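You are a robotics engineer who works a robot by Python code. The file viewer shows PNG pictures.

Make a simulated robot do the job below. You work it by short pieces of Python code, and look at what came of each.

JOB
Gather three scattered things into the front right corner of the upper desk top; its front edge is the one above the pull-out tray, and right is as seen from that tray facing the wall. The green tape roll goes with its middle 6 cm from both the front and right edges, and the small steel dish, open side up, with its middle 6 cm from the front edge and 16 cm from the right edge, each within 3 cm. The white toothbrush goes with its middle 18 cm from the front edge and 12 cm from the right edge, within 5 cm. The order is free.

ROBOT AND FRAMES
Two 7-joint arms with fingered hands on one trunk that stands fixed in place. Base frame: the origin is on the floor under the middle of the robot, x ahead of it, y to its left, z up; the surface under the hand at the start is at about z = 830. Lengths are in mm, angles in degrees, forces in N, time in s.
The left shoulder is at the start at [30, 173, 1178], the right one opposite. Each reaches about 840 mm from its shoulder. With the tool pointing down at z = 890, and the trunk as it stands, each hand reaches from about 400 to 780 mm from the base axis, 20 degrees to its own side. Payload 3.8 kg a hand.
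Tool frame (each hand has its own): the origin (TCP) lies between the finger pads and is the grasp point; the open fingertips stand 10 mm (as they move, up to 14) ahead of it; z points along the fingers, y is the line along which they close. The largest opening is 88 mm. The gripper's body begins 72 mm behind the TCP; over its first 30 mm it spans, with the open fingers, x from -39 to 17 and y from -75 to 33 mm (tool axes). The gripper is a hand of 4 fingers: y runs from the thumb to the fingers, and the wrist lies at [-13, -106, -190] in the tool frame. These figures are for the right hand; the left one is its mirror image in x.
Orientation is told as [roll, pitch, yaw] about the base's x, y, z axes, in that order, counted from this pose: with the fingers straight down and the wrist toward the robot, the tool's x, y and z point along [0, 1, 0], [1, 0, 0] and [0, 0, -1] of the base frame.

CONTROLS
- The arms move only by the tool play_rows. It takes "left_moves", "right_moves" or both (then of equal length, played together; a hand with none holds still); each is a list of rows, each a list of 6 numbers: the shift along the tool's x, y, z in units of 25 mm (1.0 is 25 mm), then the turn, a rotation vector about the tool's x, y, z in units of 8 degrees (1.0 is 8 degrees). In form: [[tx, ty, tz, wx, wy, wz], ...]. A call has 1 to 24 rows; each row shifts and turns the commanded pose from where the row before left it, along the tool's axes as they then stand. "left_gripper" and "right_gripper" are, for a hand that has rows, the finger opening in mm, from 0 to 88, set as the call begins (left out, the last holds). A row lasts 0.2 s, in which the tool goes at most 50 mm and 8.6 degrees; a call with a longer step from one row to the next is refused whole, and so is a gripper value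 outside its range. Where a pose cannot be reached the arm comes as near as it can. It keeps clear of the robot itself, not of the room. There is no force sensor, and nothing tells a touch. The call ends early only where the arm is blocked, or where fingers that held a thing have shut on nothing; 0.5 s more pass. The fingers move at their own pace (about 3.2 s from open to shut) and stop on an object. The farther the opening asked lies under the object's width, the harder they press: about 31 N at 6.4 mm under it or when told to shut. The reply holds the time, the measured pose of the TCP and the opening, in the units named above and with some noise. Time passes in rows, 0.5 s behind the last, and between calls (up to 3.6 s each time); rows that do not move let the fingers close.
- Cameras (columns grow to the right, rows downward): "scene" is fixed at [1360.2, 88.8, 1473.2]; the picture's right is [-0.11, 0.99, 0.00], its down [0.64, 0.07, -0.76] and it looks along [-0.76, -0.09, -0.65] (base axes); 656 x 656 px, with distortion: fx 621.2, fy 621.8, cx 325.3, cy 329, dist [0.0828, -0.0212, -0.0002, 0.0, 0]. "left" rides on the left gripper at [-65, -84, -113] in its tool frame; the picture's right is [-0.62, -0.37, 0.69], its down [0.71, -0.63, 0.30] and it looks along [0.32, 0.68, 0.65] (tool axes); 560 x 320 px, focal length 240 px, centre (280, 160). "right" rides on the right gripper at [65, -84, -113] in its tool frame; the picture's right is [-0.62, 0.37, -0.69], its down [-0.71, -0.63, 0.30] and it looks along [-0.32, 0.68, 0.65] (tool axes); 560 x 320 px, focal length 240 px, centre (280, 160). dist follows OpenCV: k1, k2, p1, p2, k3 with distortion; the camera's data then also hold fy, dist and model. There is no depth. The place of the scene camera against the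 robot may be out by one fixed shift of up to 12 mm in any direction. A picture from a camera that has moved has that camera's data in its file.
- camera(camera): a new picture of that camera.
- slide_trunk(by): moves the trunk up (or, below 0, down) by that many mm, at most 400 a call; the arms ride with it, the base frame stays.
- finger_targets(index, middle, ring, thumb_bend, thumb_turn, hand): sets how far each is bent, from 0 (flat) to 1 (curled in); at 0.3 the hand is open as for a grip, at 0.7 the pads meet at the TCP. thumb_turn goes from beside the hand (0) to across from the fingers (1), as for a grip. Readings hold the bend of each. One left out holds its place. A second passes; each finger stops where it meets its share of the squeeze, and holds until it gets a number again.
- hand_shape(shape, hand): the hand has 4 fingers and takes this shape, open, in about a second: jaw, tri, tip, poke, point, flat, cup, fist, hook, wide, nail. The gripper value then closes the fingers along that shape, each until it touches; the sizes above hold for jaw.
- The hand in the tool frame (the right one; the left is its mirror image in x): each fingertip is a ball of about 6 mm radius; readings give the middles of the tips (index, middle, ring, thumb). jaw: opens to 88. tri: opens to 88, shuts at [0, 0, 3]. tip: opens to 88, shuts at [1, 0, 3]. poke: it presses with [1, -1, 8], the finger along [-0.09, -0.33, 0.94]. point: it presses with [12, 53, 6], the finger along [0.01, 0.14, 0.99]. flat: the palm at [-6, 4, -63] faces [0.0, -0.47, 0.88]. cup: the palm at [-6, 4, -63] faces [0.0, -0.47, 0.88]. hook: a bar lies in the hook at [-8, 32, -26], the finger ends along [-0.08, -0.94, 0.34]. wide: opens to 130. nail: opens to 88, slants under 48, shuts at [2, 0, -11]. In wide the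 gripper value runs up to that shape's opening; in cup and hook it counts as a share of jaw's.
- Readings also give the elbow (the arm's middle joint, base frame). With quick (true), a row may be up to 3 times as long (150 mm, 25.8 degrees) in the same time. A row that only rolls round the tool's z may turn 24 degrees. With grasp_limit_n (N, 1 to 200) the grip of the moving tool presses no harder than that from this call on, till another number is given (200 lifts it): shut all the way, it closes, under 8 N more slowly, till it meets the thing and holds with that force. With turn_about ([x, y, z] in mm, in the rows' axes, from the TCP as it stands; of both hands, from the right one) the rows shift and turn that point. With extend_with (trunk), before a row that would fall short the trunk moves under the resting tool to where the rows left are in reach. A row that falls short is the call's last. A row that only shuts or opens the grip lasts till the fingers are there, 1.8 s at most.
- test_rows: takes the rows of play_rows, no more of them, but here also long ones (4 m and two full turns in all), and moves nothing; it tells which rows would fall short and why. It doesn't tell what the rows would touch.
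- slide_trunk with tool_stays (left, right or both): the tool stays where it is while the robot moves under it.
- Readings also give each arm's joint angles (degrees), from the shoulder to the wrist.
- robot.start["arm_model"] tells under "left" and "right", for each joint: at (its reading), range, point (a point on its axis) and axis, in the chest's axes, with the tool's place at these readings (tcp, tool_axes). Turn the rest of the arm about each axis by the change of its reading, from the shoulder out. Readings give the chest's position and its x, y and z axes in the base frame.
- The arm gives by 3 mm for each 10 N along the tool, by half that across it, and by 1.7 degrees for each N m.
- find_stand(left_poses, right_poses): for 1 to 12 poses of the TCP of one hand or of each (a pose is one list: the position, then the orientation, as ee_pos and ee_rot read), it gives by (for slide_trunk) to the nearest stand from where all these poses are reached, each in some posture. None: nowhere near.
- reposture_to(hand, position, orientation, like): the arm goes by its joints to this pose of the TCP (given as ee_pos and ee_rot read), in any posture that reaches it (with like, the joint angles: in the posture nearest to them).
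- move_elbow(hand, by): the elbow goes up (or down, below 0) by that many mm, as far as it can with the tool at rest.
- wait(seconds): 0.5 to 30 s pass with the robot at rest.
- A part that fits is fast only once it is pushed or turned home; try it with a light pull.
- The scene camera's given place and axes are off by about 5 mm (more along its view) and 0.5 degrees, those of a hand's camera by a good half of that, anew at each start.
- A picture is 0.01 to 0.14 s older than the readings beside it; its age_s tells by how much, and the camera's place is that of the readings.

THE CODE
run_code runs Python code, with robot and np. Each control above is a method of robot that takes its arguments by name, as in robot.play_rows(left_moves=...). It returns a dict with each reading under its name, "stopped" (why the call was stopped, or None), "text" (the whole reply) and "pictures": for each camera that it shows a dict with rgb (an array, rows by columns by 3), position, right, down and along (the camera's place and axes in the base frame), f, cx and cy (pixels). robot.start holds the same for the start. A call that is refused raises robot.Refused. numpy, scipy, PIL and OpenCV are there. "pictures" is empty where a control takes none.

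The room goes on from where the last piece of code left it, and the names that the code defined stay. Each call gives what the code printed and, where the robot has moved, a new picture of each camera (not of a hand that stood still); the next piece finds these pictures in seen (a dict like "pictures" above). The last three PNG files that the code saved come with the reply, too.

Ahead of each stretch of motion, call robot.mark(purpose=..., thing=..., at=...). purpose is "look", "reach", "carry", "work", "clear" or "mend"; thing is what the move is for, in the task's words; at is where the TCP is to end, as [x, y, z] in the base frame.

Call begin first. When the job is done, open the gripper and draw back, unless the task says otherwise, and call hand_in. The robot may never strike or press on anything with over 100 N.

Request:
begin()

```text
The code runs in /workdir/runs/start0.
time: 0.0
left_ee_pos: [560.8, 215.2, 1061.4]
left_ee_rot: [0.0, 0.0, 0.0]
left_finger_gap: 87.6
left_shape: jaw
left_bend: [0.3, 0.3, 0.3, 0.3, 0.97]
left_fingertips: [[-4.4, 48.6, 2.1], [9.4, 50.3, 2.8], [22.8, 48.9, 0.1], [0.0, -49.8, 1.0]]
left_joint angles: [-11.1, 29.6, -18.9, 104.9, -33.7, 9.5, 22.5]
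left_elbow: [215.0, 240.9, 1434.2]
right_ee_pos: [414.1, -202.4, 1115.4]
right_ee_rot: [0.0, -0.1, 0.1]
right_finger_gap: 87.4
right_shape: jaw
right_bend: [0.3, 0.3, 0.3, 0.3, 0.97]
right_fingertips: [[4.7, 48.8, 2.6], [-9.7, 50.1, 2.6], [-22.5, 50.0, 0.4], [0.6, -50.2, 1.2]]
right_joint angles: [10.6, 1.7, 11.7, 134.0, -71.4, 17.8, 58.9]
right_elbow: [74.6, -286.2, 1480.7]
trunk travel left (down, up): [-185.0, 405.0]
chest position: [0.2, 0.3, 1177.7]
chest axes: [[1.0, -0.0004, -0.0002], [0.0004, 1.0, 0.0], [0.0002, 0.0, 1.0]]
at 0 s; pictures: scene, right, left
```

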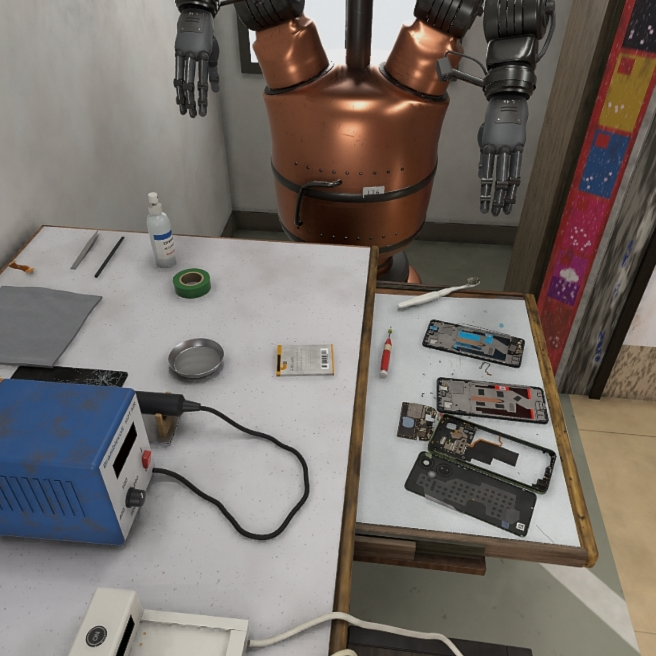

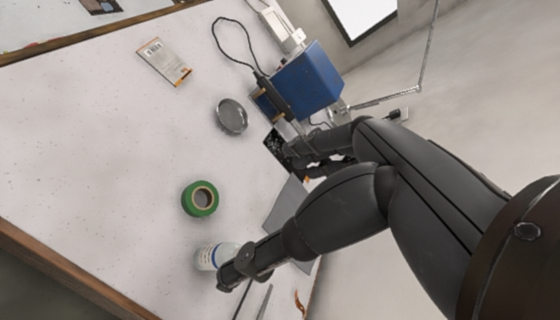

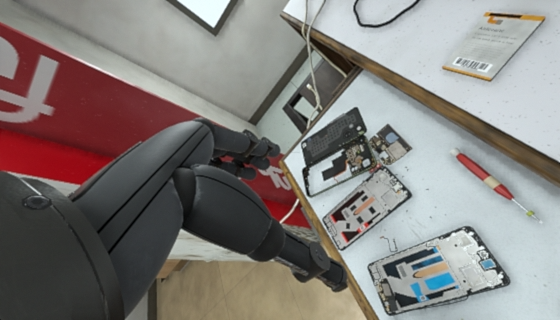

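```python
import cv2, json
from PIL import Image
st=robot.start
print({k:v for k,v in st.items() if k not in('pictures','text')})
for c,p in st['pictures'].items():
    print(c,{k:v for k,v in p.items() if k!='rgb'})
P0=st['pictures']
def save(img,name,s=1,box=None):
    if box: img=img[box[1]:box[3],box[0]:box[2]]
    im=cv2.resize(np.ascontiguousarray(img),None,fx=s,fy=s,interpolation=cv2.INTER_CUBIC)
    Image.fromarray(im).save(name)
save(P0['scene']['rgb'],'a.png',3,(0,170,400,450))
save(P0['scene']['rgb'],'b.png',5,(340,220,570,420))
save(P0['right']['rgb'],'c.png',2.5)
```

```text
{'stopped': None, 'time': 0.0, 'left_ee_pos': [560.8, 215.2, 1061.4], 'left_ee_rot': [0.0, 0.0, 0.0], 'left_finger_gap': 87.6, 'left_shape': 'jaw', 'left_bend': [0.3, 0.3, 0.3, 0.3, 0.97], 'left_fingertips': [[-4.4, 48.6, 2.1], [9.4, 50.3, 2.8], [22.8, 48.9, 0.1], [0.0, -49.8, 1.0]], 'left_joint angles': [-11.1, 29.6, -18.9, 104.9, -33.7, 9.5, 22.5], 'left_elbow': [215.0, 240.9, 1434.2], 'right_ee_pos': [414.1, -202.4, 1115.4], 'right_ee_rot': [0.0, -0.1, 0.1], 'right_finger_gap': 87.4, 'right_shape': 'jaw', 'right_bend': [0.3, 0.3, 0.3, 0.3, 0.97], 'right_fingertips': [[4.7, 48.8, 2.6], [-9.7, 50.1, 2.6], [-22.5, 50.0, 0.4], [0.6, -50.2, 1.2]], 'right_joint angles': [10.6, 1.7, 11.7, 134.0, -71.4, 17.8, 58.9], 'right_elbow': [74.6, -286.2, 1480.7], 'trunk travel left (down, up)': [-185.0, 405.0], 'chest position': [0.2, 0.3, 1177.7], 'chest axes': [[1.0, -0.0004, -0.0002], [0.0004, 1.0, 0.0], [0.0002, 0.0, 1.0]], 'arm_model': {'left': {'at': [-11.12, 29.57, -18.93, 104.92, -33.74, 9.53, 22.51], 'range': [[-129.0, 129.0], [-84.0, 118.0], [-147.0, 147.0], [2.0, 147.0], [-164.0, 164.0], [-115.0, 115.0], [-172.0, 172.0]], 'point': [[29.7, 119.2, -148.3], [29.7, 173.4, 0.3], [76.5, 193.7, 82.5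], [216.6, 240.4, 256.7], [309.4, 241.5, 215.2], [454.3, 228.6, 74.5], [496.4, 228.6, 18.6]], 'axis': [[-0.0002, 0.3429, 0.9394], [0.1929, 0.9217, -0.3364], [-0.484, -0.2089, -0.8498], [-0.0945, 0.9779, -0.1865], [-0.716, 0.0634, 0.6952], [0.3056, 0.9239, 0.2305], [-0.6023, 0.0001, 0.7983]], 'slides': [False, False, False, False, False, False, False], 'tcp': [560.3, 216.0, -115.2], 'tool_axes': [[-0.0001, 1.0, -0.0001], [1.0, 0.0001, 0.0006], [0.0006, -0.0002, -1.0]]}, 'right': {'at': [10.61, 1.65, 11.74, 133.99, -71.42, 17.83, 58.88], 'range': [[-129.0, 129.0], [-84.0, 118.0], [-147.0, 147.0], [2.0, 147.0], [-164.0, 164.0], [-115.0, 115.0], [-172.0, 172.0]], 'point': [[29.7, -119.2, -148.3], [29.7, -173.4, 0.3], [32.4, -207.1, 90.9], [74.3, -284.5, 301.7], [166.2, -267.8, 261.9], [307.8, -214.8, 127.3], [349.9, -214.8, 71.4]], 'axis': [[0.0002, 0.3429, -0.9394], [0.184, 0.9233, 0.3371], [0.0281, -0.3477, 0.9372], [-0.0198, 0.9372, 0.3483], [0.6995, 0.2619, -0.6649], [-0.6835, 0.517, -0.5153], [0.602, -0.0001, -0.7985]], 'slides': [False, False, False, False, False, False, False], 'tcp': [413.7, -202.2, -62.5], 'tool_axes': [[0.0003, 1.0, 0.0], [1.0, -0.0003, 0.0002], [0.0002, 0.0001, -1.0]]}}}
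scene {'position': array([1360.2,   88.8, 1473.2]), 'right': array([-0.1114,  0.9938,  0.    ]), 'down': array([ 0.6431,  0.0721, -0.7624]), 'along': array([-0.7576, -0.085 , -0.6472]), 'f': 621.2, 'cx': 325.3, 'cy': 329.0, 'fy': 621.8, 'dist': array([ 0.0828, -0.0212, -0.0002,  0.    ,  0.    ]), 'model': 'radial', 'age_s': 0.1}
right {'position': array([ 329.6, -138.1, 1227.7]), 'right': array([ 0.3678, -0.6204,  0.6927]), 'down': array([-0.6312, -0.7136, -0.3039]), 'along': array([ 0.6828, -0.3255, -0.654 ]), 'f': 239.6, 'cx': 280.0, 'cy': 160.0, 'age_s': 0.053}
left {'position': array([ 476.9,  151.6, 1175.9]), 'right': array([-0.3687, -0.6202, -0.6923]), 'down': array([-0.6304,  0.7142, -0.3042]), 'along': array([ 0.6832,  0.3243, -0.6543]), 'f': 239.6, 'cx': 280.0, 'cy': 160.0, 'age_s': 0.032}
at 0 s; pictures: a.png, b.png, c.png
```

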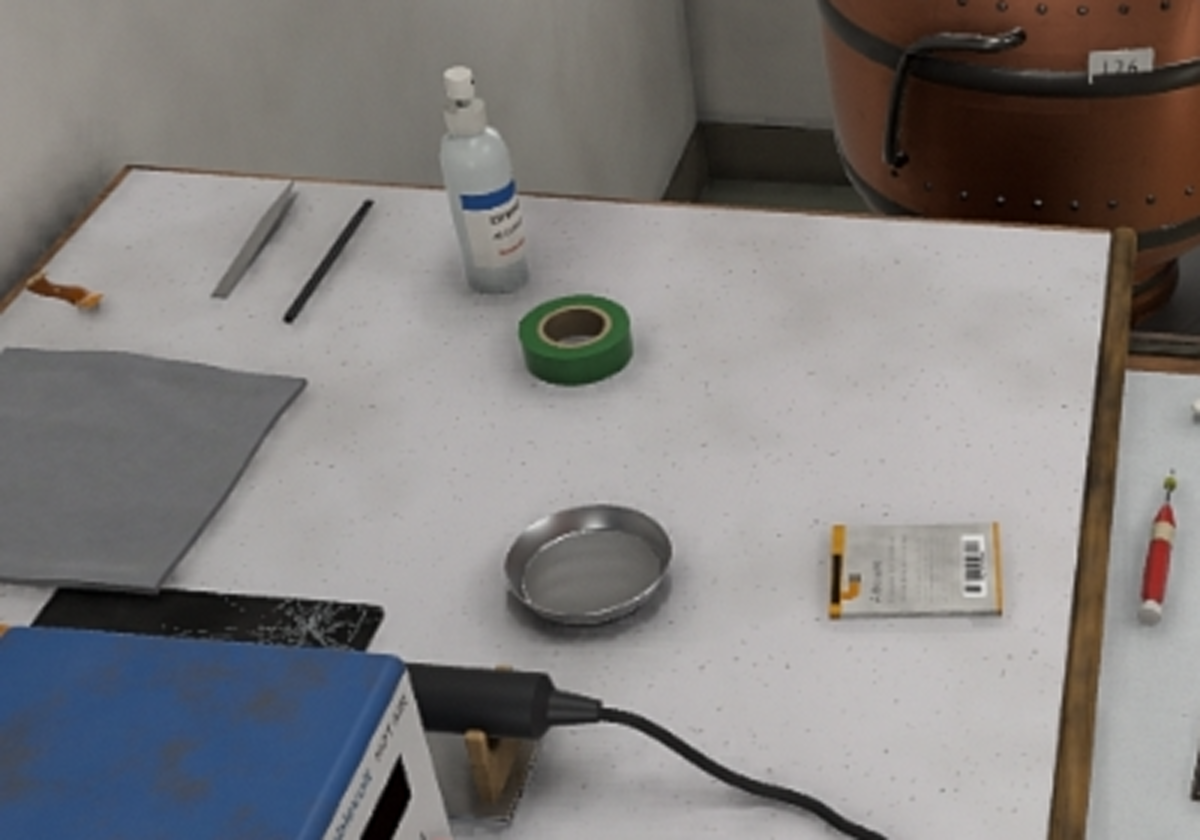

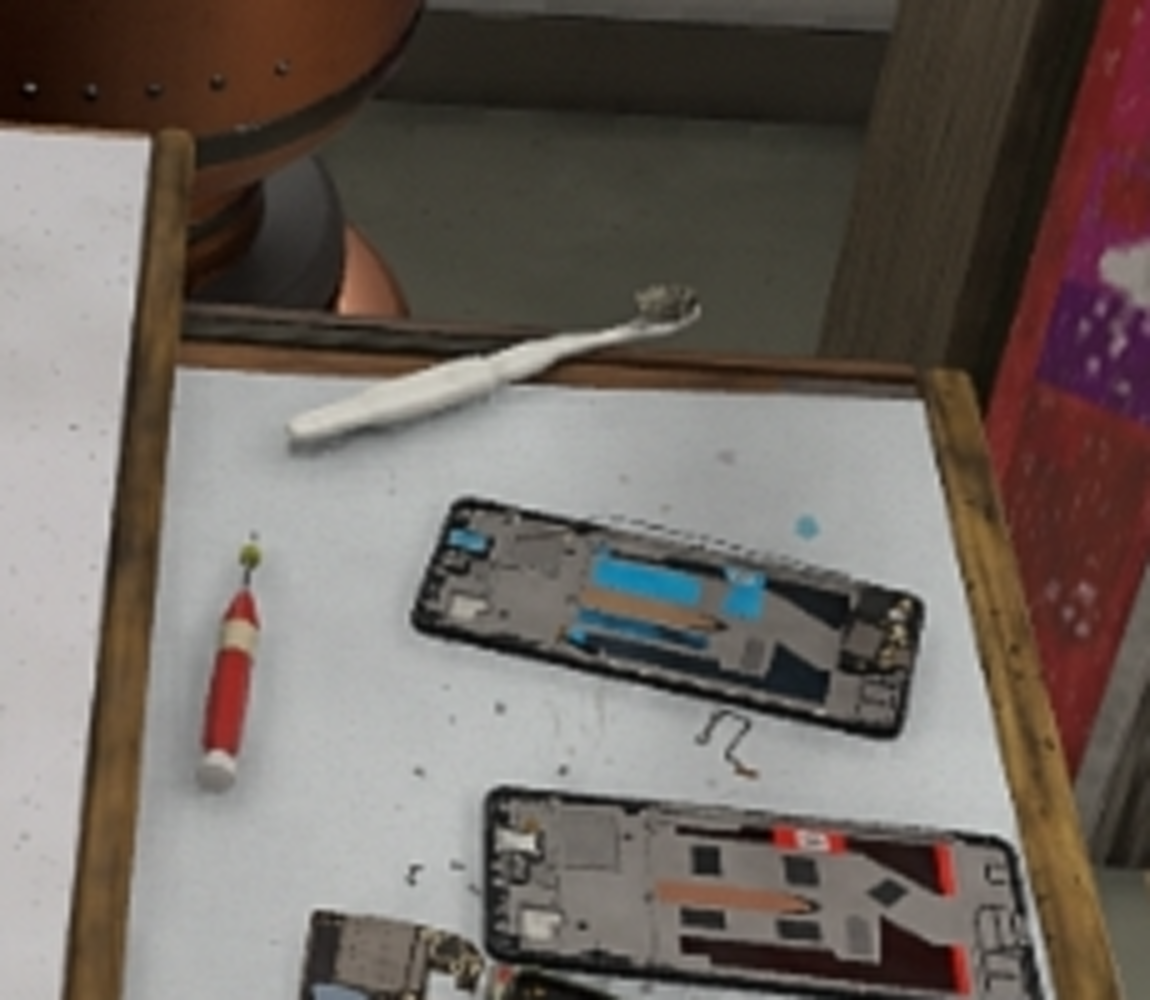

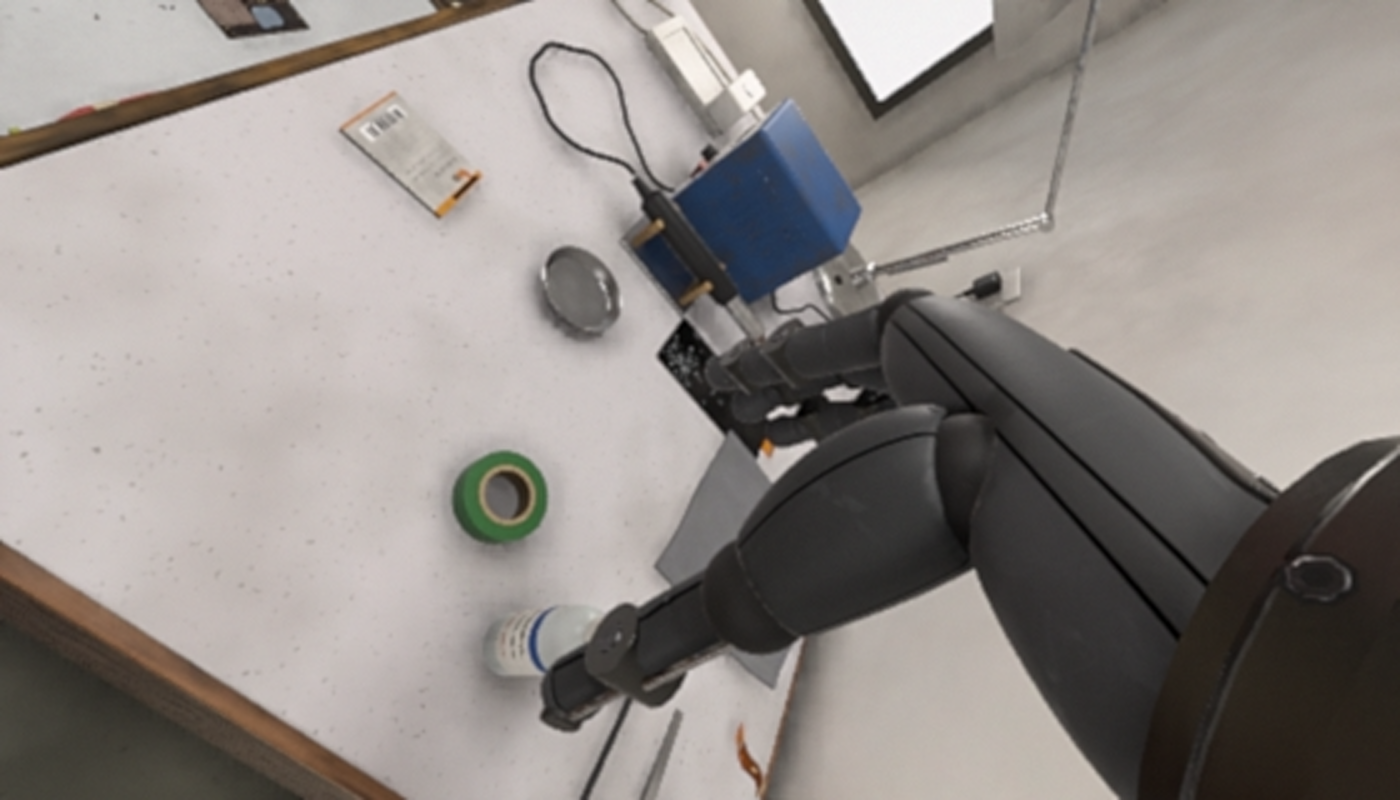

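```python
def ray(p,uv):
    u,v=uv
    fx=p['f']; fy=p.get('fy',fx)
    if 'dist' in p and p['dist'] is not None:
        K=np.array([[fx,0,p['cx']],[0,fy,p['cy']],[0,0,1.]])
        x,y=cv2.undistortPoints(np.array([[[u,v]]],float),K,np.array(p['dist'],float)).ravel()
    else:
        x=(u-p['cx'])/fx; y=(v-p['cy'])/fy
    d=np.array(p['along'])+x*np.array(p['right'])+y*np.array(p['down'])
    return np.array(p['position'],float),d/np.linalg.norm(d)
def onz(p,uv,z):
    o,d=ray(p,uv); return o+d*(z-o[2])/d[2]
def tri(obs):
    A=np.zeros((3,3));b=np.zeros(3);R=[]
    for p,uv in obs:
        o,d=ray(p,uv);M=np.eye(3)-np.outer(d,d);A+=M;b+=M@o;R.append((o,M))
    X=np.linalg.solve(A,b)
    return X.round(1),[round(float(np.linalg.norm(M@(X-o))),1) for o,M in R]
def proj(p,X):
    X=np.atleast_2d(X)-np.array(p['position'])
    z=X@np.array(p['along']);x=X@np.array(p['right'])/z;y=X@np.array(p['down'])/z
    if 'dist' in p and p['dist'] is not None:
        k1,k2,p1,p2,k3=p['dist'];r2=x*x+y*y;s=1+k1*r2+k2*r2**2+k3*r2**3
        x,y=x*s+2*p1*x*y+p2*(r2+2*x*x),y*s+p1*(r2+2*y*y)+2*p2*x*y
    return np.c_[x*p['f']+p['cx'],y*p.get('fy',p['f'])+p['cy']]
S,Rr,L=P0['scene'],P0['right'],P0['left']
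def A(x,y): return ((x+.5)/3-.5,(y+.5)/3-.5+170)
def B(x,y): return ((x+.5)/5-.5+340,(y+.5)/5-.5+220)
def C(x,y): return ((x+.5)/2.5-.5,(y+.5)/2.5-.5)
print('tape top',tri([(S,A(575,326)),(Rr,C(508,494))]))
print('dish rim',tri([(S,A(588,563)),(Rr,C(581,289))]))
print('batt1',tri([(S,A(998,523)),(Rr,C(340,129)),(L,(443,67))]))
print('batt2',tri([(S,A(1002,614)),(Rr,C(394,93)),(L,(487,12))]))
print('batt1',tri([(S,A(998,523)),(Rr,C(340,129)),(L,(491,81))]))
print('batt2',tri([(S,A(1002,614)),(Rr,C(394,93)),(L,(443,67))]))
print('batt3',tri([(S,A(833,525)),(Rr,C(440,217)),(L,(547,17))]))
print('batt4',tri([(S,A(829,617)),(Rr,C(482,176)),(L,(487,12))]))
save(L['rgb'],'c.png',2.5)
save(L['rgb'],'d.png',5,(330,120,560,320))
```

```text
tape top (array([ 521.1, -235.7,  848.1]), [0.3, 0.3])
dish rim (array([ 709.5, -175.5,  843.9]), [1.8, 1.8])
batt1 (array([668.1,  25.2, 845.5]), [7.0, 25.7, 27.0])
batt2 (array([698.8,   4.7, 853.3]), [33.3, 17.5, 44.2])
batt1 (array([644.5,  18.4, 833.4]), [1.3, 0.8, 1.7])
batt2 (array([708.6,  26.7, 832.2]), [2.0, 1.5, 3.0])
batt3 (array([655.9, -64.8, 834.1]), [1.0, 1.3, 1.6])
batt4 (array([720.4, -56. , 832.8]), [1.6, 1.9, 2.6])
at 0 s; pictures: c.png, d.png
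```

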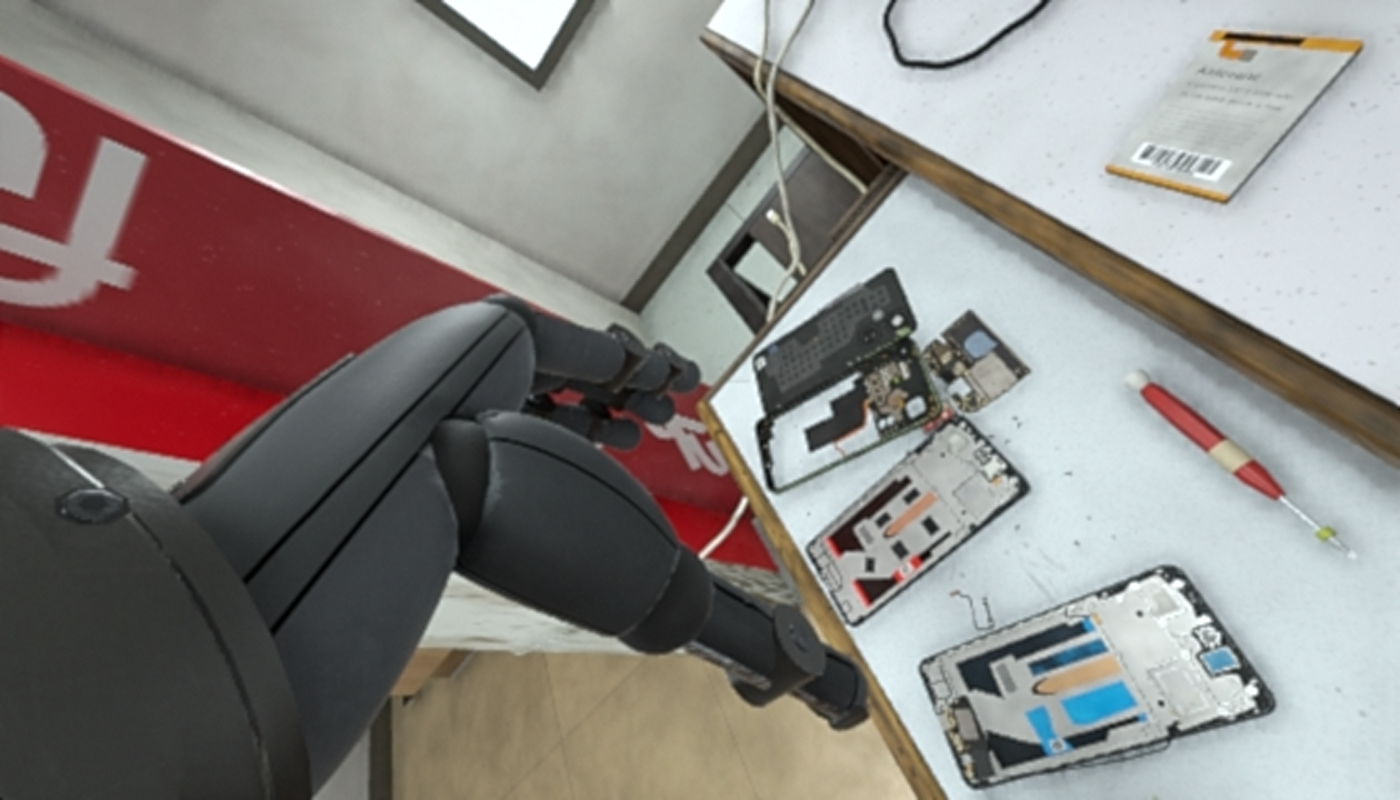

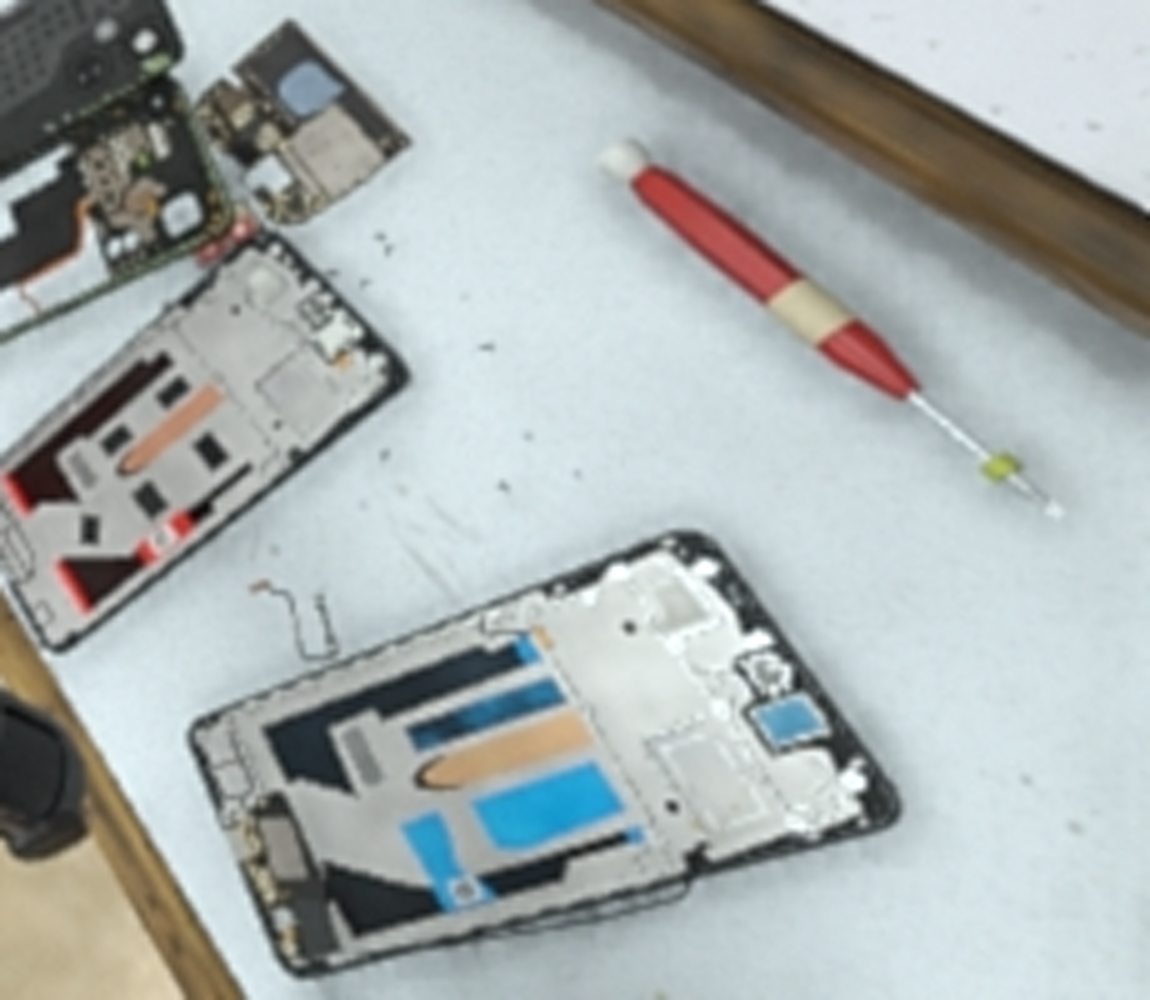

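```python
def D(x,y): return ((x+.5)/5-.5+330,(y+.5)/5-.5+120)
print('green',tri([(S,B(250,555)),(L,D(1001,467))]))
print('cap',tri([(S,B(216,769)),(L,D(625,162))]))
print('blue sq',tri([(S,B(467,540)),(L,D(787,720))]))
print('copper tip',tri([(S,B(722,625)),(L,D(420,775))]))
print('screw',tri([(S,B(563,771)),(L,D(384,455))]))
print('screw',tri([(S,B(501,708)),(L,D(505,487))]))
print('screw',tri([(S,B(419,771)),(L,D(487,347))]))
print('wire',tri([(S,B(752,774)),(L,D(256,586))]))
for n,uv in dict(cornerW=A(1110,232),cornerOut=A(1136,232),frontW=A(1050,838),frontOut=A(1087,838),rightW=A(130,170),rightW2=A(640,202),rightOut=A(640,198)).items(): print(n,onz(S,uv,830).round(1))
for uv in [C(0,168),C(530,2),C(0,540),C(405,798),C(0,578)]: print('R',onz(Rr,uv,830).round(1))
for uv in [C(1400,418),C(707,30),C(1000,189),C(1400,440)]: print('L',onz(L,uv,830).round(1))
print('tape',onz(S,A(518,328),849),onz(S,A(632,322),849),onz(S,A(580,294),849),onz(S,A(575,385),830))
print('dish',onz(S,A(505,570),844),onz(S,A(672,555),844),onz(S,A(596,504),844),onz(S,A(580,622),844))
print('bottle',tri([(S,A(497,275)),(Rr,C(505,648))]),onz(S,A(497,275),830))
for z in(940,950,960):print(onz(S,A(458,72),z))
for z in (750,760,770,780):
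  print(z,[onz(S,B(*q),z).round(0) for q in [(292,433),(490,372),(697,312)]])
save(S['rgb'],'a.png',10,(385,260,495,325))
save(S['rgb'],'b.png',10,(160,325,235,390))
save(Rr['rgb'],'c.png',8,(170,85,270,230))
```

```text
green (array([522.4, 106.6, 764.9]), [1.8, 1.8])
cap (array([632.3,  99.3, 766.3]), [1.7, 1.7])
blue sq (array([504.4, 182.4, 763.4]), [1.8, 1.8])
copper tip (array([538.5, 266.6, 761.3]), [3.0, 3.0])
screw (array([613.8, 210.9, 759.2]), [2.4, 2.4])
screw (array([585.3, 191.7, 758.8]), [2.6, 2.6])
screw (array([619.1, 164.8, 759.5]), [2.0, 2.0])
wire (array([607.6, 271.4, 758.2]), [2.7, 2.7])
cornerW [360.2  61.  830. ]
cornerOut [358.5  77.2 830. ]
frontW [843.1  62.7 830. ]
frontOut [841.3  78.6 830. ]
rightW [ 362.4 -575.2  830. ]
rightW2 [ 359.4 -241.2  830. ]
rightOut [ 354.7 -242.4  830. ]
R [476.6  62.1 830. ]
R [941.1  61.9 830. ]
R [357.  -77.4 830. ]
R [ 357.  -301.6  830. ]
R [346.4 -89.7 830. ]
L [532.1  62.5 830. ]
L [1258.6   60.8  830. ]
L [756.6  59.4 830. ]
L [526.2  69.3 830. ]
tape [ 527.8331697  -266.99986468  849.        ] [ 514.64113056 -204.56320096  849.        ] [ 490.85260797 -241.42007582  849.        ] [ 552.06936186 -230.02732807  830.        ]
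dish [ 718.70946502 -216.12155039  844.        ] [ 699.17309126 -137.66754402  844.        ] [ 665.79035759 -185.17785926  844.        ] [ 749.98236505 -169.93384076  844.        ]
bottle (array([ 449.8, -305.3,  828.8]), [1.6, 1.6]) [ 450.65577237 -306.51472161  830.        ]
[ 404.60747309 -324.73786447  940.        ]
[ 422.52931343 -316.98209057  950.        ]
[ 440.45115377 -309.22631666  960.        ]
750 [array([433., 122., 750.]), array([387., 197., 750.]), array([339., 278., 750.])]
760 [array([446., 122., 760.]), array([400., 195., 760.]), array([353., 275., 760.])]
770 [array([458., 121., 770.]), array([413., 194., 770.]), array([367., 273., 770.])]
780 [array([471., 121., 780.]), array([427., 192., 780.]), array([381., 270., 780.])]
at 0 s; pictures: a.png, b.png, c.png
```

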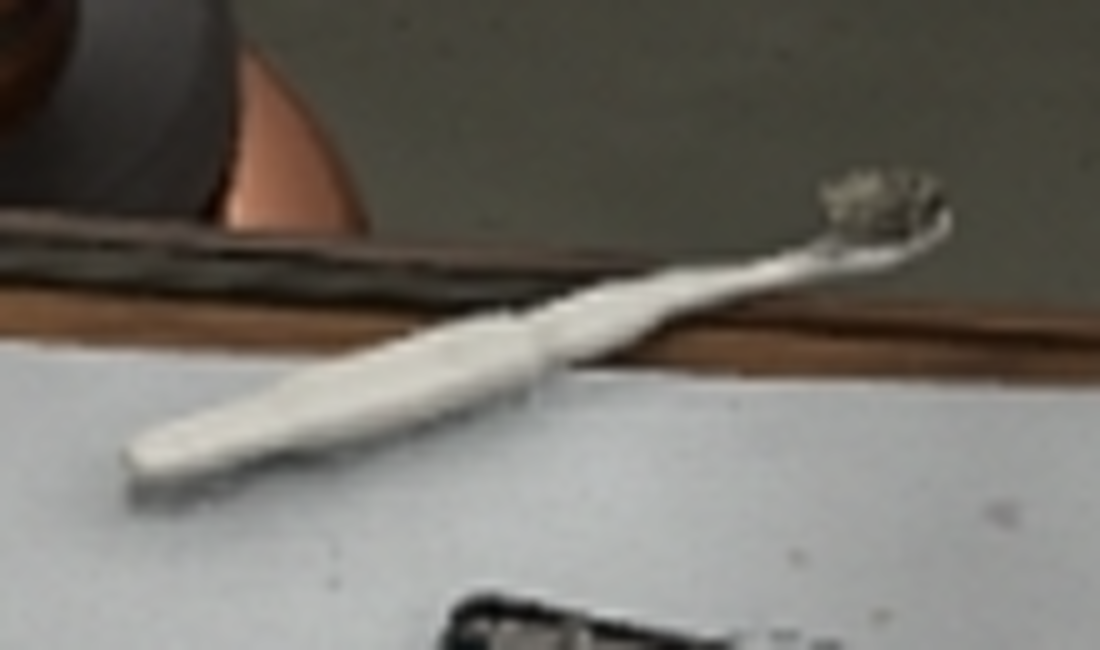

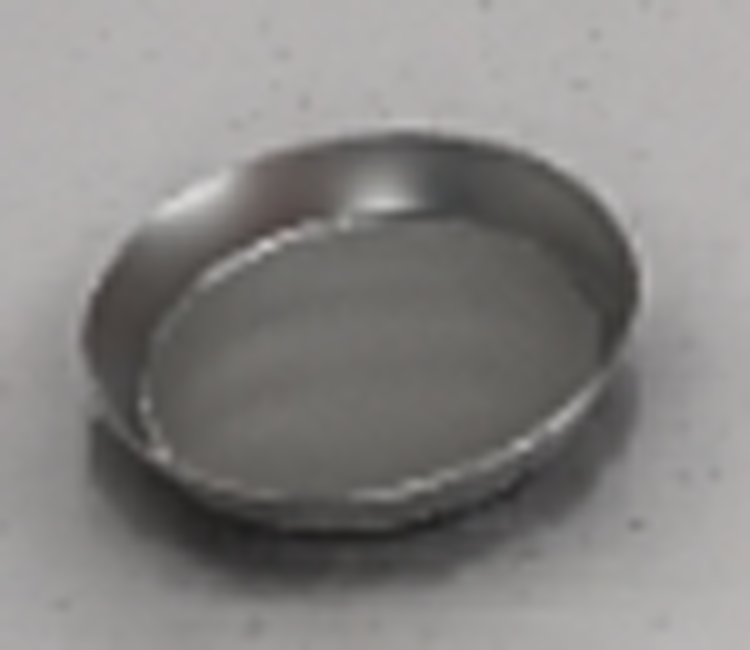

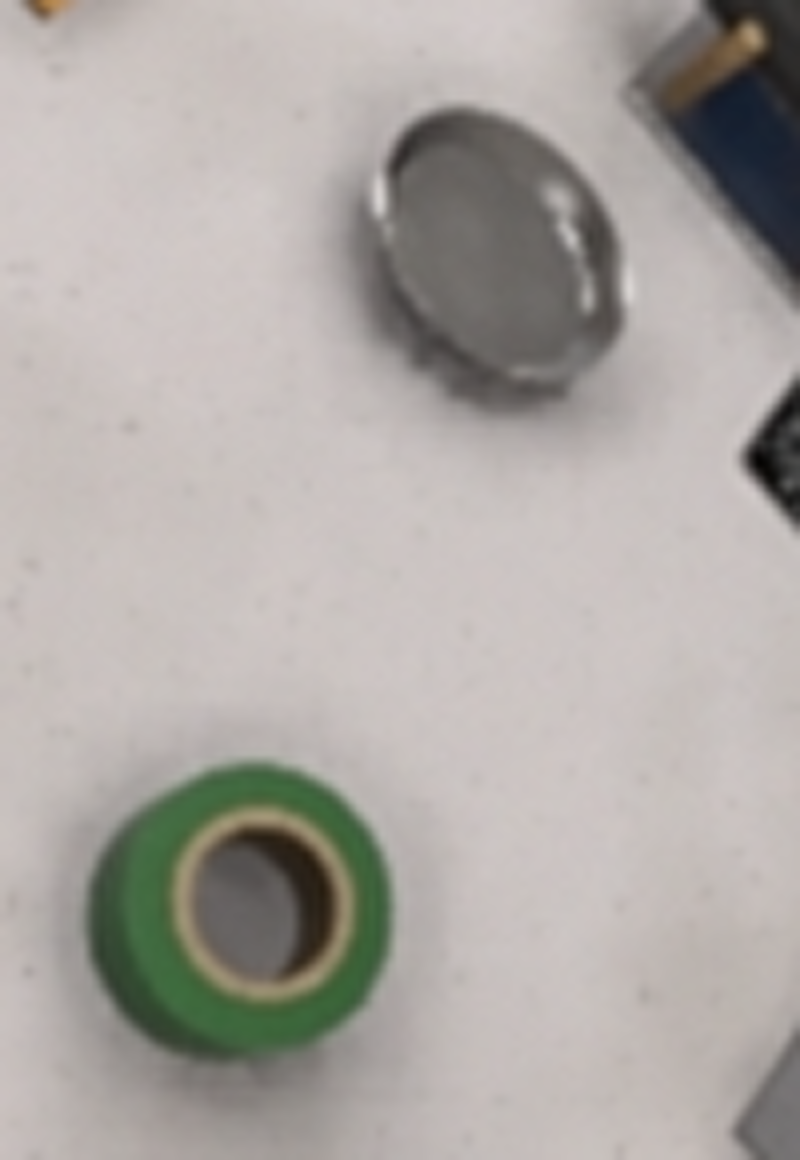

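```python
from scipy.optimize import least_squares
from scipy.spatial.transform import Rotation as Rot, Slerp
def Z(box,s): return lambda x,y:((x+.5)/s-.5+box[0],(y+.5)/s-.5+box[1])
def fitcirc(obs,x0):
    def f(v): return [np.linalg.norm(onz(p,uv,v[2])[:2]-v[:2])-v[3] for p,uv in obs]
    r=least_squares(f,x0); return r.x.round(1),np.round(r.fun,1)
zb=Z((160,325),10); zc=Z((170,85),8)
print('dish',fitcirc([(S,zb(*q)) for q in [(82,345),(150,220),(270,152),(400,130),(550,165),(640,280),(600,378),(480,465),(320,502),(165,460)]]+[(Rr,zc(*q)) for q in [(460,106),(390,145),(372,205),(410,290),(480,365),(540,386),(605,355),(630,290),(600,205),(530,132)]],[709,-175,845,40]))
print('holder base',onz(Rr,C(622,240),832),onz(Rr,C(685,315),832),onz(S,A(512,822),832),onz(S,A(540,745),832))
print('post',tri([(S,A(505,668)),(Rr,C(660,224))]),'gun end',tri([(S,A(600,712)),(Rr,C(637,180))]))
R0=np.array([[0,1,0],[1,0,0],[0,0,-1.]]).T
def RM(rpy): return Rot.from_euler('xyz',rpy,degrees=True).as_matrix()@R0
last=dict(st)
def upd(r):
    last.update({k:v for k,v in r.items() if k not in('pictures','text')}); return r
def pose(h): return np.array(last[h+'_ee_pos'],float),np.array(last[h+'_ee_rot'],float)
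def path(start,wps,step=35,turn=7,blend=40,n=None):
    """rounded polyline through (pos,rpy) waypoints, eased at both ends"""
    P=[np.r_[start[0],start[1]]]+[np.r_[np.array(p,float),np.array(r,float)] for p,r in wps]
    pts=[P[0]]
    for i in range(1,len(P)-1):
        a,b,c=P[i-1],P[i],P[i+1]
        la=np.linalg.norm((b-a)[:3]);lc=np.linalg.norm((c-b)[:3])
        p0=b+(a-b)*min(.5,blend/max(la,1e-6));p1=b+(c-b)*min(.5,blend/max(lc,1e-6))
        for t in np.linspace(0,1,15): pts.append((1-t)**2*p0+2*t*(1-t)*b+t*t*p1)
    pts.append(P[-1]);pts=np.array(pts);d=np.diff(pts,axis=0)
    c=np.maximum(np.linalg.norm(d[:,:3],axis=1)/step,np.linalg.norm(d[:,3:],axis=1)/turn)+1e-9
    s=np.r_[0,np.cumsum(c)]
    if n is None: n=min(24,max(3,int(np.ceil(s[-1]+2.5))))
    w=np.array([min(1,(i+1)/3,(n-i)/4) for i in range(n)]);u=np.cumsum(w)/w.sum()*s[-1]
    return np.array([[np.interp(x,s,pts[:,k]) for k in range(6)] for x in u])
def rows(start,Q):
    p,R=np.array(start[0],float),RM(start[1]);out=[]
    for q in Q:
        R2=RM(q[3:]);out.append([*(R.T@(q[:3]-p)/25),*(Rot.from_matrix(R.T@R2).as_rotvec(degrees=True)/8)]);p,R=q[:3],R2
    return [[float(x) for x in r] for r in out]
def show(r,h):
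    print('stopped',r['stopped'],'t',r['time'],{k:r[k] for k in r if k.startswith(h) or k=='chest position'})
def go(h,wps,grip=None,extra={},**kw):
    s=pose(h);a={h+'_moves':rows(s,path(s,wps,**kw))}
    if grip is not None:a[h+'_gripper']=grip
    r=upd(robot.play_rows(**a,**extra));show(r,h);return r
def test(h,wps):
    s=pose(h);r=robot.test_rows(**{h+'_moves':rows(s,[np.r_[p,q] for p,q in wps])});print(r['text'])
test('right',[([521,-234,920],[0,0,-22]),([521,-234,846],[0,0,-22]),([521,-234,900],[0,0,-22]),([416,9,900],[0,0,25]),([416,9,846],[0,0,25]),([416,9,920],[0,0,25]),([709,-175,920],[0,0,40]),([709,-175,846],[0,0,40]),([709,-175,900],[0,0,40]),([516,9,900],[0,0,40]),([516,9,846],[0,0,40])])
test('left',[([420,185,880],[0,0,27]),([420,185,772],[0,0,27]),([420,185,900],[0,0,27]),([476,-111,900],[0,0,-60]),([476,-111,842],[0,0,-60])])
```

```text
dish (array([ 708.4, -175.7,  847.2,   40.1]), array([ 1.4,  0.7,  0.4, -0.1, -1.4, -0.8, -1.3, -0.9,  0.6,  0.1,  1.6,
        0.9,  2.1, -1.1,  0.2,  0.3, -1.8, -0.2, -0.9,  0.1]))
holder base [ 808.98527495 -169.36896998  832.        ] [ 810.12845425 -268.40268569  832.        ] [ 861.17269446 -170.24942245  832.        ] [ 817.04881706 -171.12706317  832.        ]
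post (array([ 813.7, -180.3,  877.2]), [0.6, 0.6]) gun end (array([ 831.9, -135. ,  874.4]), [1.1, 1.1])
right hand would fall short: row 8 (row 8: the arm is stretched; short by 13.0 mm and 0.0 degrees; another posture of the arm reaches the last pose; with extend_with the robot looks for a place from which the rows are in reach)
right fingertips at the last pose, as now bent (base frame): [[550.0, 44.0, 843.0], [560.0, 34.0, 842.0], [569.0, 23.0, 845.0], [477.0, -23.0, 845.0]]
every row is in reach
left fingertips at the last pose, as now bent (base frame): [[496.0, -155.0, 841.0], [509.0, -149.0, 840.0], [521.0, -142.0, 843.0], [451.0, -67.0, 842.0]]
at 0 s; pictures: scene
```

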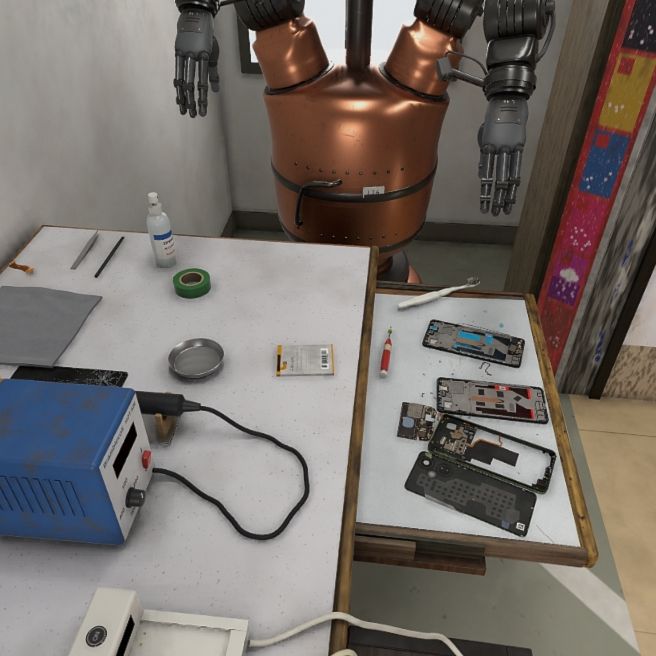

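```python
test('right',[([521,-234,846],[0,0,-20]),([416,9,846],[0,0,25]),([709,-175,920],[0,0,12]),([709,-175,842],[0,0,12]),([516,9,846],[0,0,20])])
robot.mark(purpose='reach',thing='green tape roll',at=[523,-232,846])
r=go('right',[([515,-228,975],[0,0,-18]),([523,-232,900],[0,0,-20])],blend=60)
```

```text
every row is in reach
right fingertips at the last pose, as now bent (base frame): [[560.0, 30.0, 843.0], [566.0, 18.0, 842.0], [571.0, 4.0, 845.0], [469.0, -8.0, 845.0]]
stopped None t 2.5 {'right_ee_pos': [522.5, -231.3, 899.4], 'right_ee_rot': [-0.2, 0.3, -19.9], 'right_finger_gap': 87.6, 'right_shape': 'jaw', 'right_bend': [0.3, 0.3, 0.3, 0.3, 0.97], 'right_fingertips': [[4.7, 48.8, 2.6], [-9.7, 50.1, 2.6], [-22.5, 50.0, 0.4], [0.6, -50.2, 1.2]], 'right_joint angles': [18.3, 47.1, 11.3, 113.2, -130.4, 36.2, 124.8], 'right_elbow': [280.9, -310.6, 1331.1], "right joints allow a turn about the tool's z of": [160.0, -350.0], 'chest position': [0.2, 0.3, 1177.7]}
at 3 s; pictures: scene, right
```

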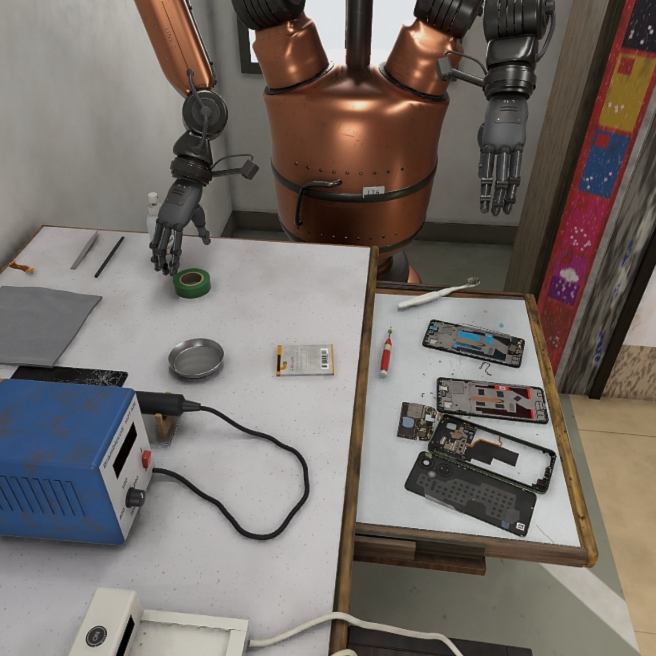

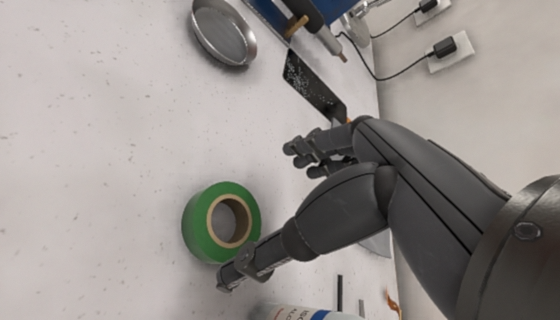

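```python
R1=seen['right']
def circ(c,r,n=60):
    t=np.linspace(0,2*np.pi,n,endpoint=False);return np.c_[c[0]+r*np.cos(t),c[1]+r*np.sin(t),np.full(n,c[2])]
def overlay(p,sets,name,s,box):
    im=cv2.resize(np.ascontiguousarray(p['rgb'][box[1]:box[3],box[0]:box[2]]),None,fx=s,fy=s,interpolation=cv2.INTER_CUBIC)
    cols=[(255,0,0),(0,0,255),(255,200,0),(255,0,255),(0,200,200),(0,255,0)]
    for i,X in enumerate(sets):
        for u,v in proj(p,X): cv2.circle(im,(int(round((u-box[0]+.5)*s-.5)),int(round((v-box[1]+.5)*s-.5))),2,cols[i%6],-1)
    Image.fromarray(im).save(name)
print(tri([(S,A(575,326)),(Rr,C(508,494)),(R1,(229.5,220))]))
sets=[circ([521.5,-235.7,849],31),circ([521.5,-235.7,830],31),circ([708.4,-175.7,847],40),circ([708.4,-175.7,830],33)]
overlay(R1,sets,'a.png',4,(150,0,350,300))
overlay(S,sets,'b.png',7,(150,255,250,390))
```

```text
(array([ 521.1, -235.9,  848.3]), [0.2, 0.5, 0.4])
at 3 s; pictures: a.png, b.png
```

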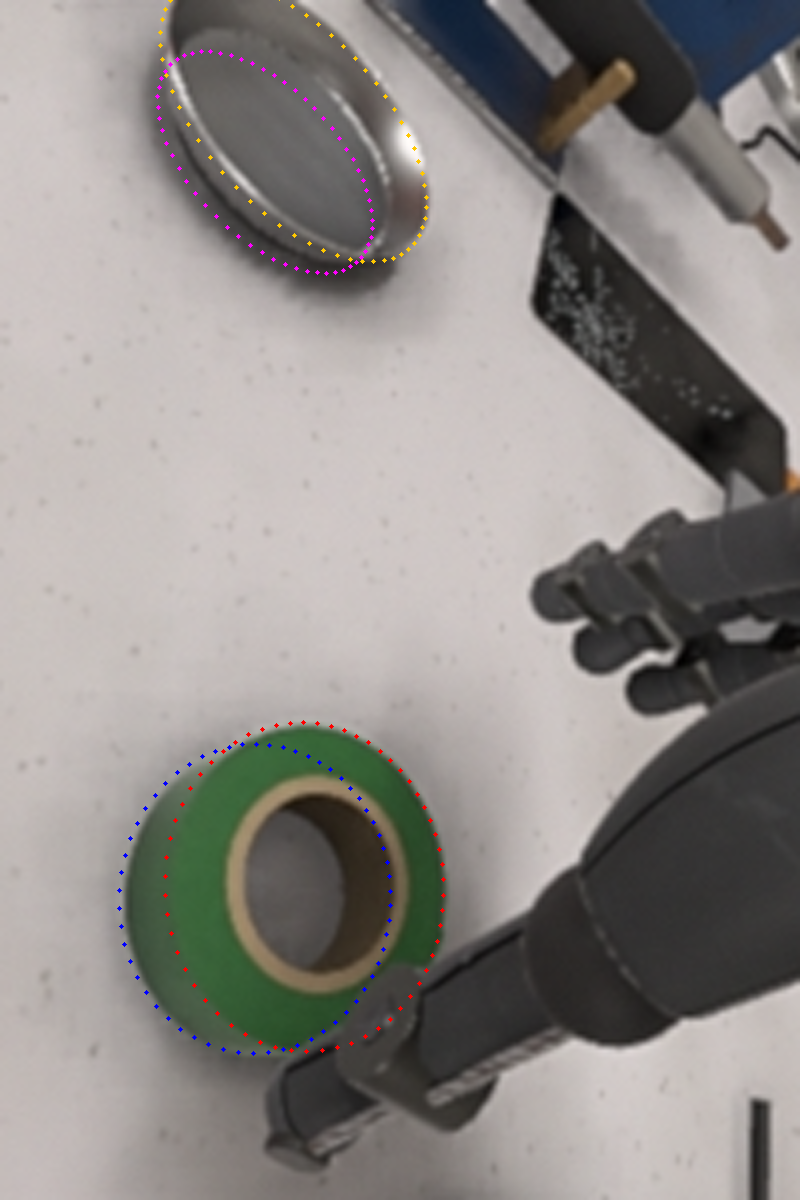

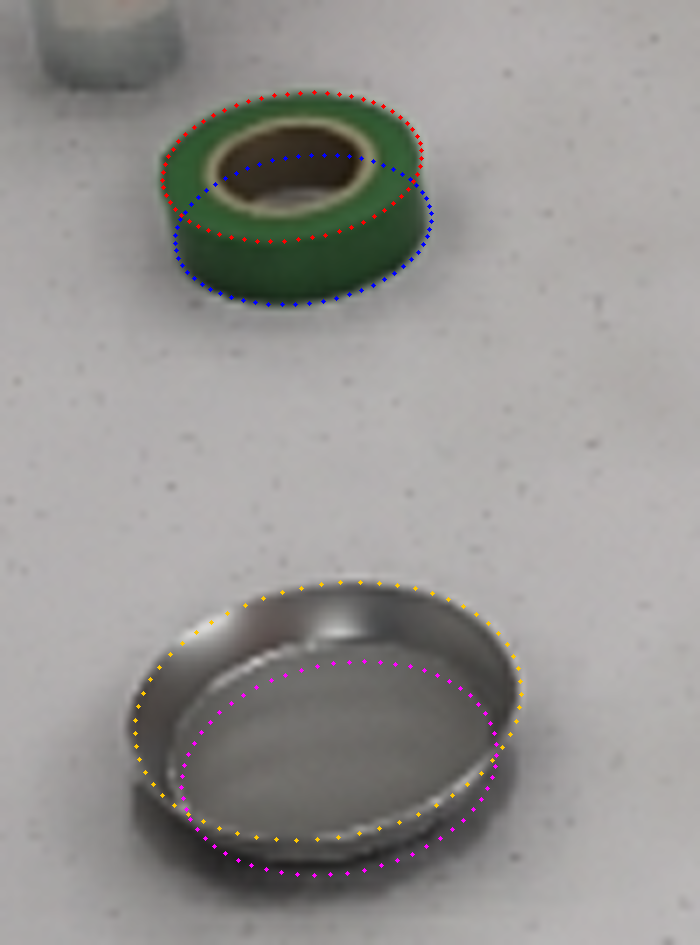

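```python
def hold(h,grip,n=1,**kw):
    r=upd(robot.play_rows(**{h+'_moves':[[0]*6]*n,h+'_gripper':grip},**kw));show(r,h);return r
robot.mark(purpose='reach',thing='green tape roll',at=[522.6,-232,845])
r=go('right',[([522.6,-232,845],[0,0,-20])],grip=80,step=22)
r=hold('right',0,grasp_limit_n=12)
```

```text
stopped None t 3.9 {'right_ee_pos': [524.3, -234.2, 844.5], 'right_ee_rot': [0.0, -0.2, -20.3], 'right_finger_gap': 80.1, 'right_shape': 'jaw', 'right_bend': [0.35, 0.34, 0.34, 0.35, 0.98], 'right_fingertips': [[5.0, 42.5, 4.3], [-8.7, 46.4, 3.2], [-23.2, 46.1, 0.1], [0.4, -46.3, 2.4]], 'right_joint angles': [22.1, 56.1, 12.4, 109.5, -139.1, 40.1, 130.0], 'right_elbow': [298.3, -318.7, 1285.3], "right joints allow a turn about the tool's z of": [150.0, -350.0], 'chest position': [0.3, 0.3, 1177.7]}
stopped None t 5.6 {'right_ee_pos': [524.3, -234.1, 844.8], 'right_ee_rot': [0.0, -0.2, -20.3], 'right_finger_gap': 59.0, 'right_shape': 'jaw', 'right_bend': [0.39, 0.41, 0.44, 0.49, 0.99], 'right_fingertips': [[4.6, 37.2, 5.1], [-10.1, 37.6, 2.7], [-22.5, 36.3, -0.1], [-0.3, -28.6, 2.7]], 'right_joint angles': [22.1, 56.1, 12.4, 109.5, -139.2, 40.1, 130.0], 'right_elbow': [297.7, -317.5, 1287.1], "right joints allow a turn about the tool's z of": [150.0, -350.0], 'chest position': [0.3, 0.3, 1177.7]}
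at 6 s; pictures: scene, right
```

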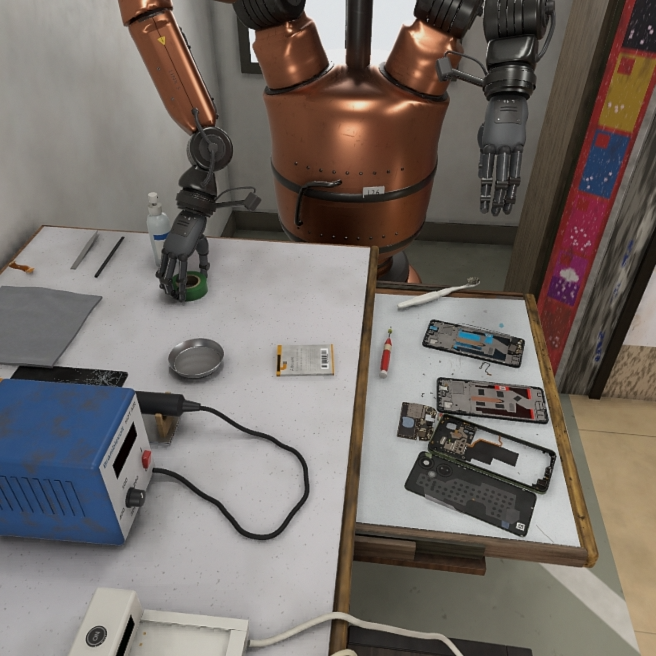

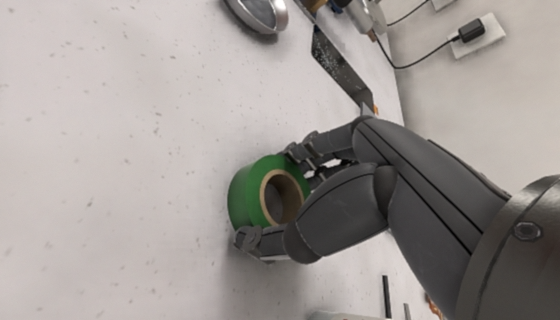

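```python
R2=seen['right']
p,q=pose('right')
c=onz(R2,(283,198),849);print(c,RM(q).T@(c-p))
overlay(R2,[circ(c,30.5),circ([c[0],c[1],830],30.5),circ(c,19.5)],'a.png',7,(210,120,350,280))
overlay(seen['scene'],[circ(c,30.5),circ([c[0],c[1],830],30.5)],'b.png',8,(140,220,240,320))
```

```text
[ 530.73049353 -241.23240739  849.        ] [-4.4584385   8.52018404 -4.17028441]
at 6 s; pictures: a.png, b.png
```

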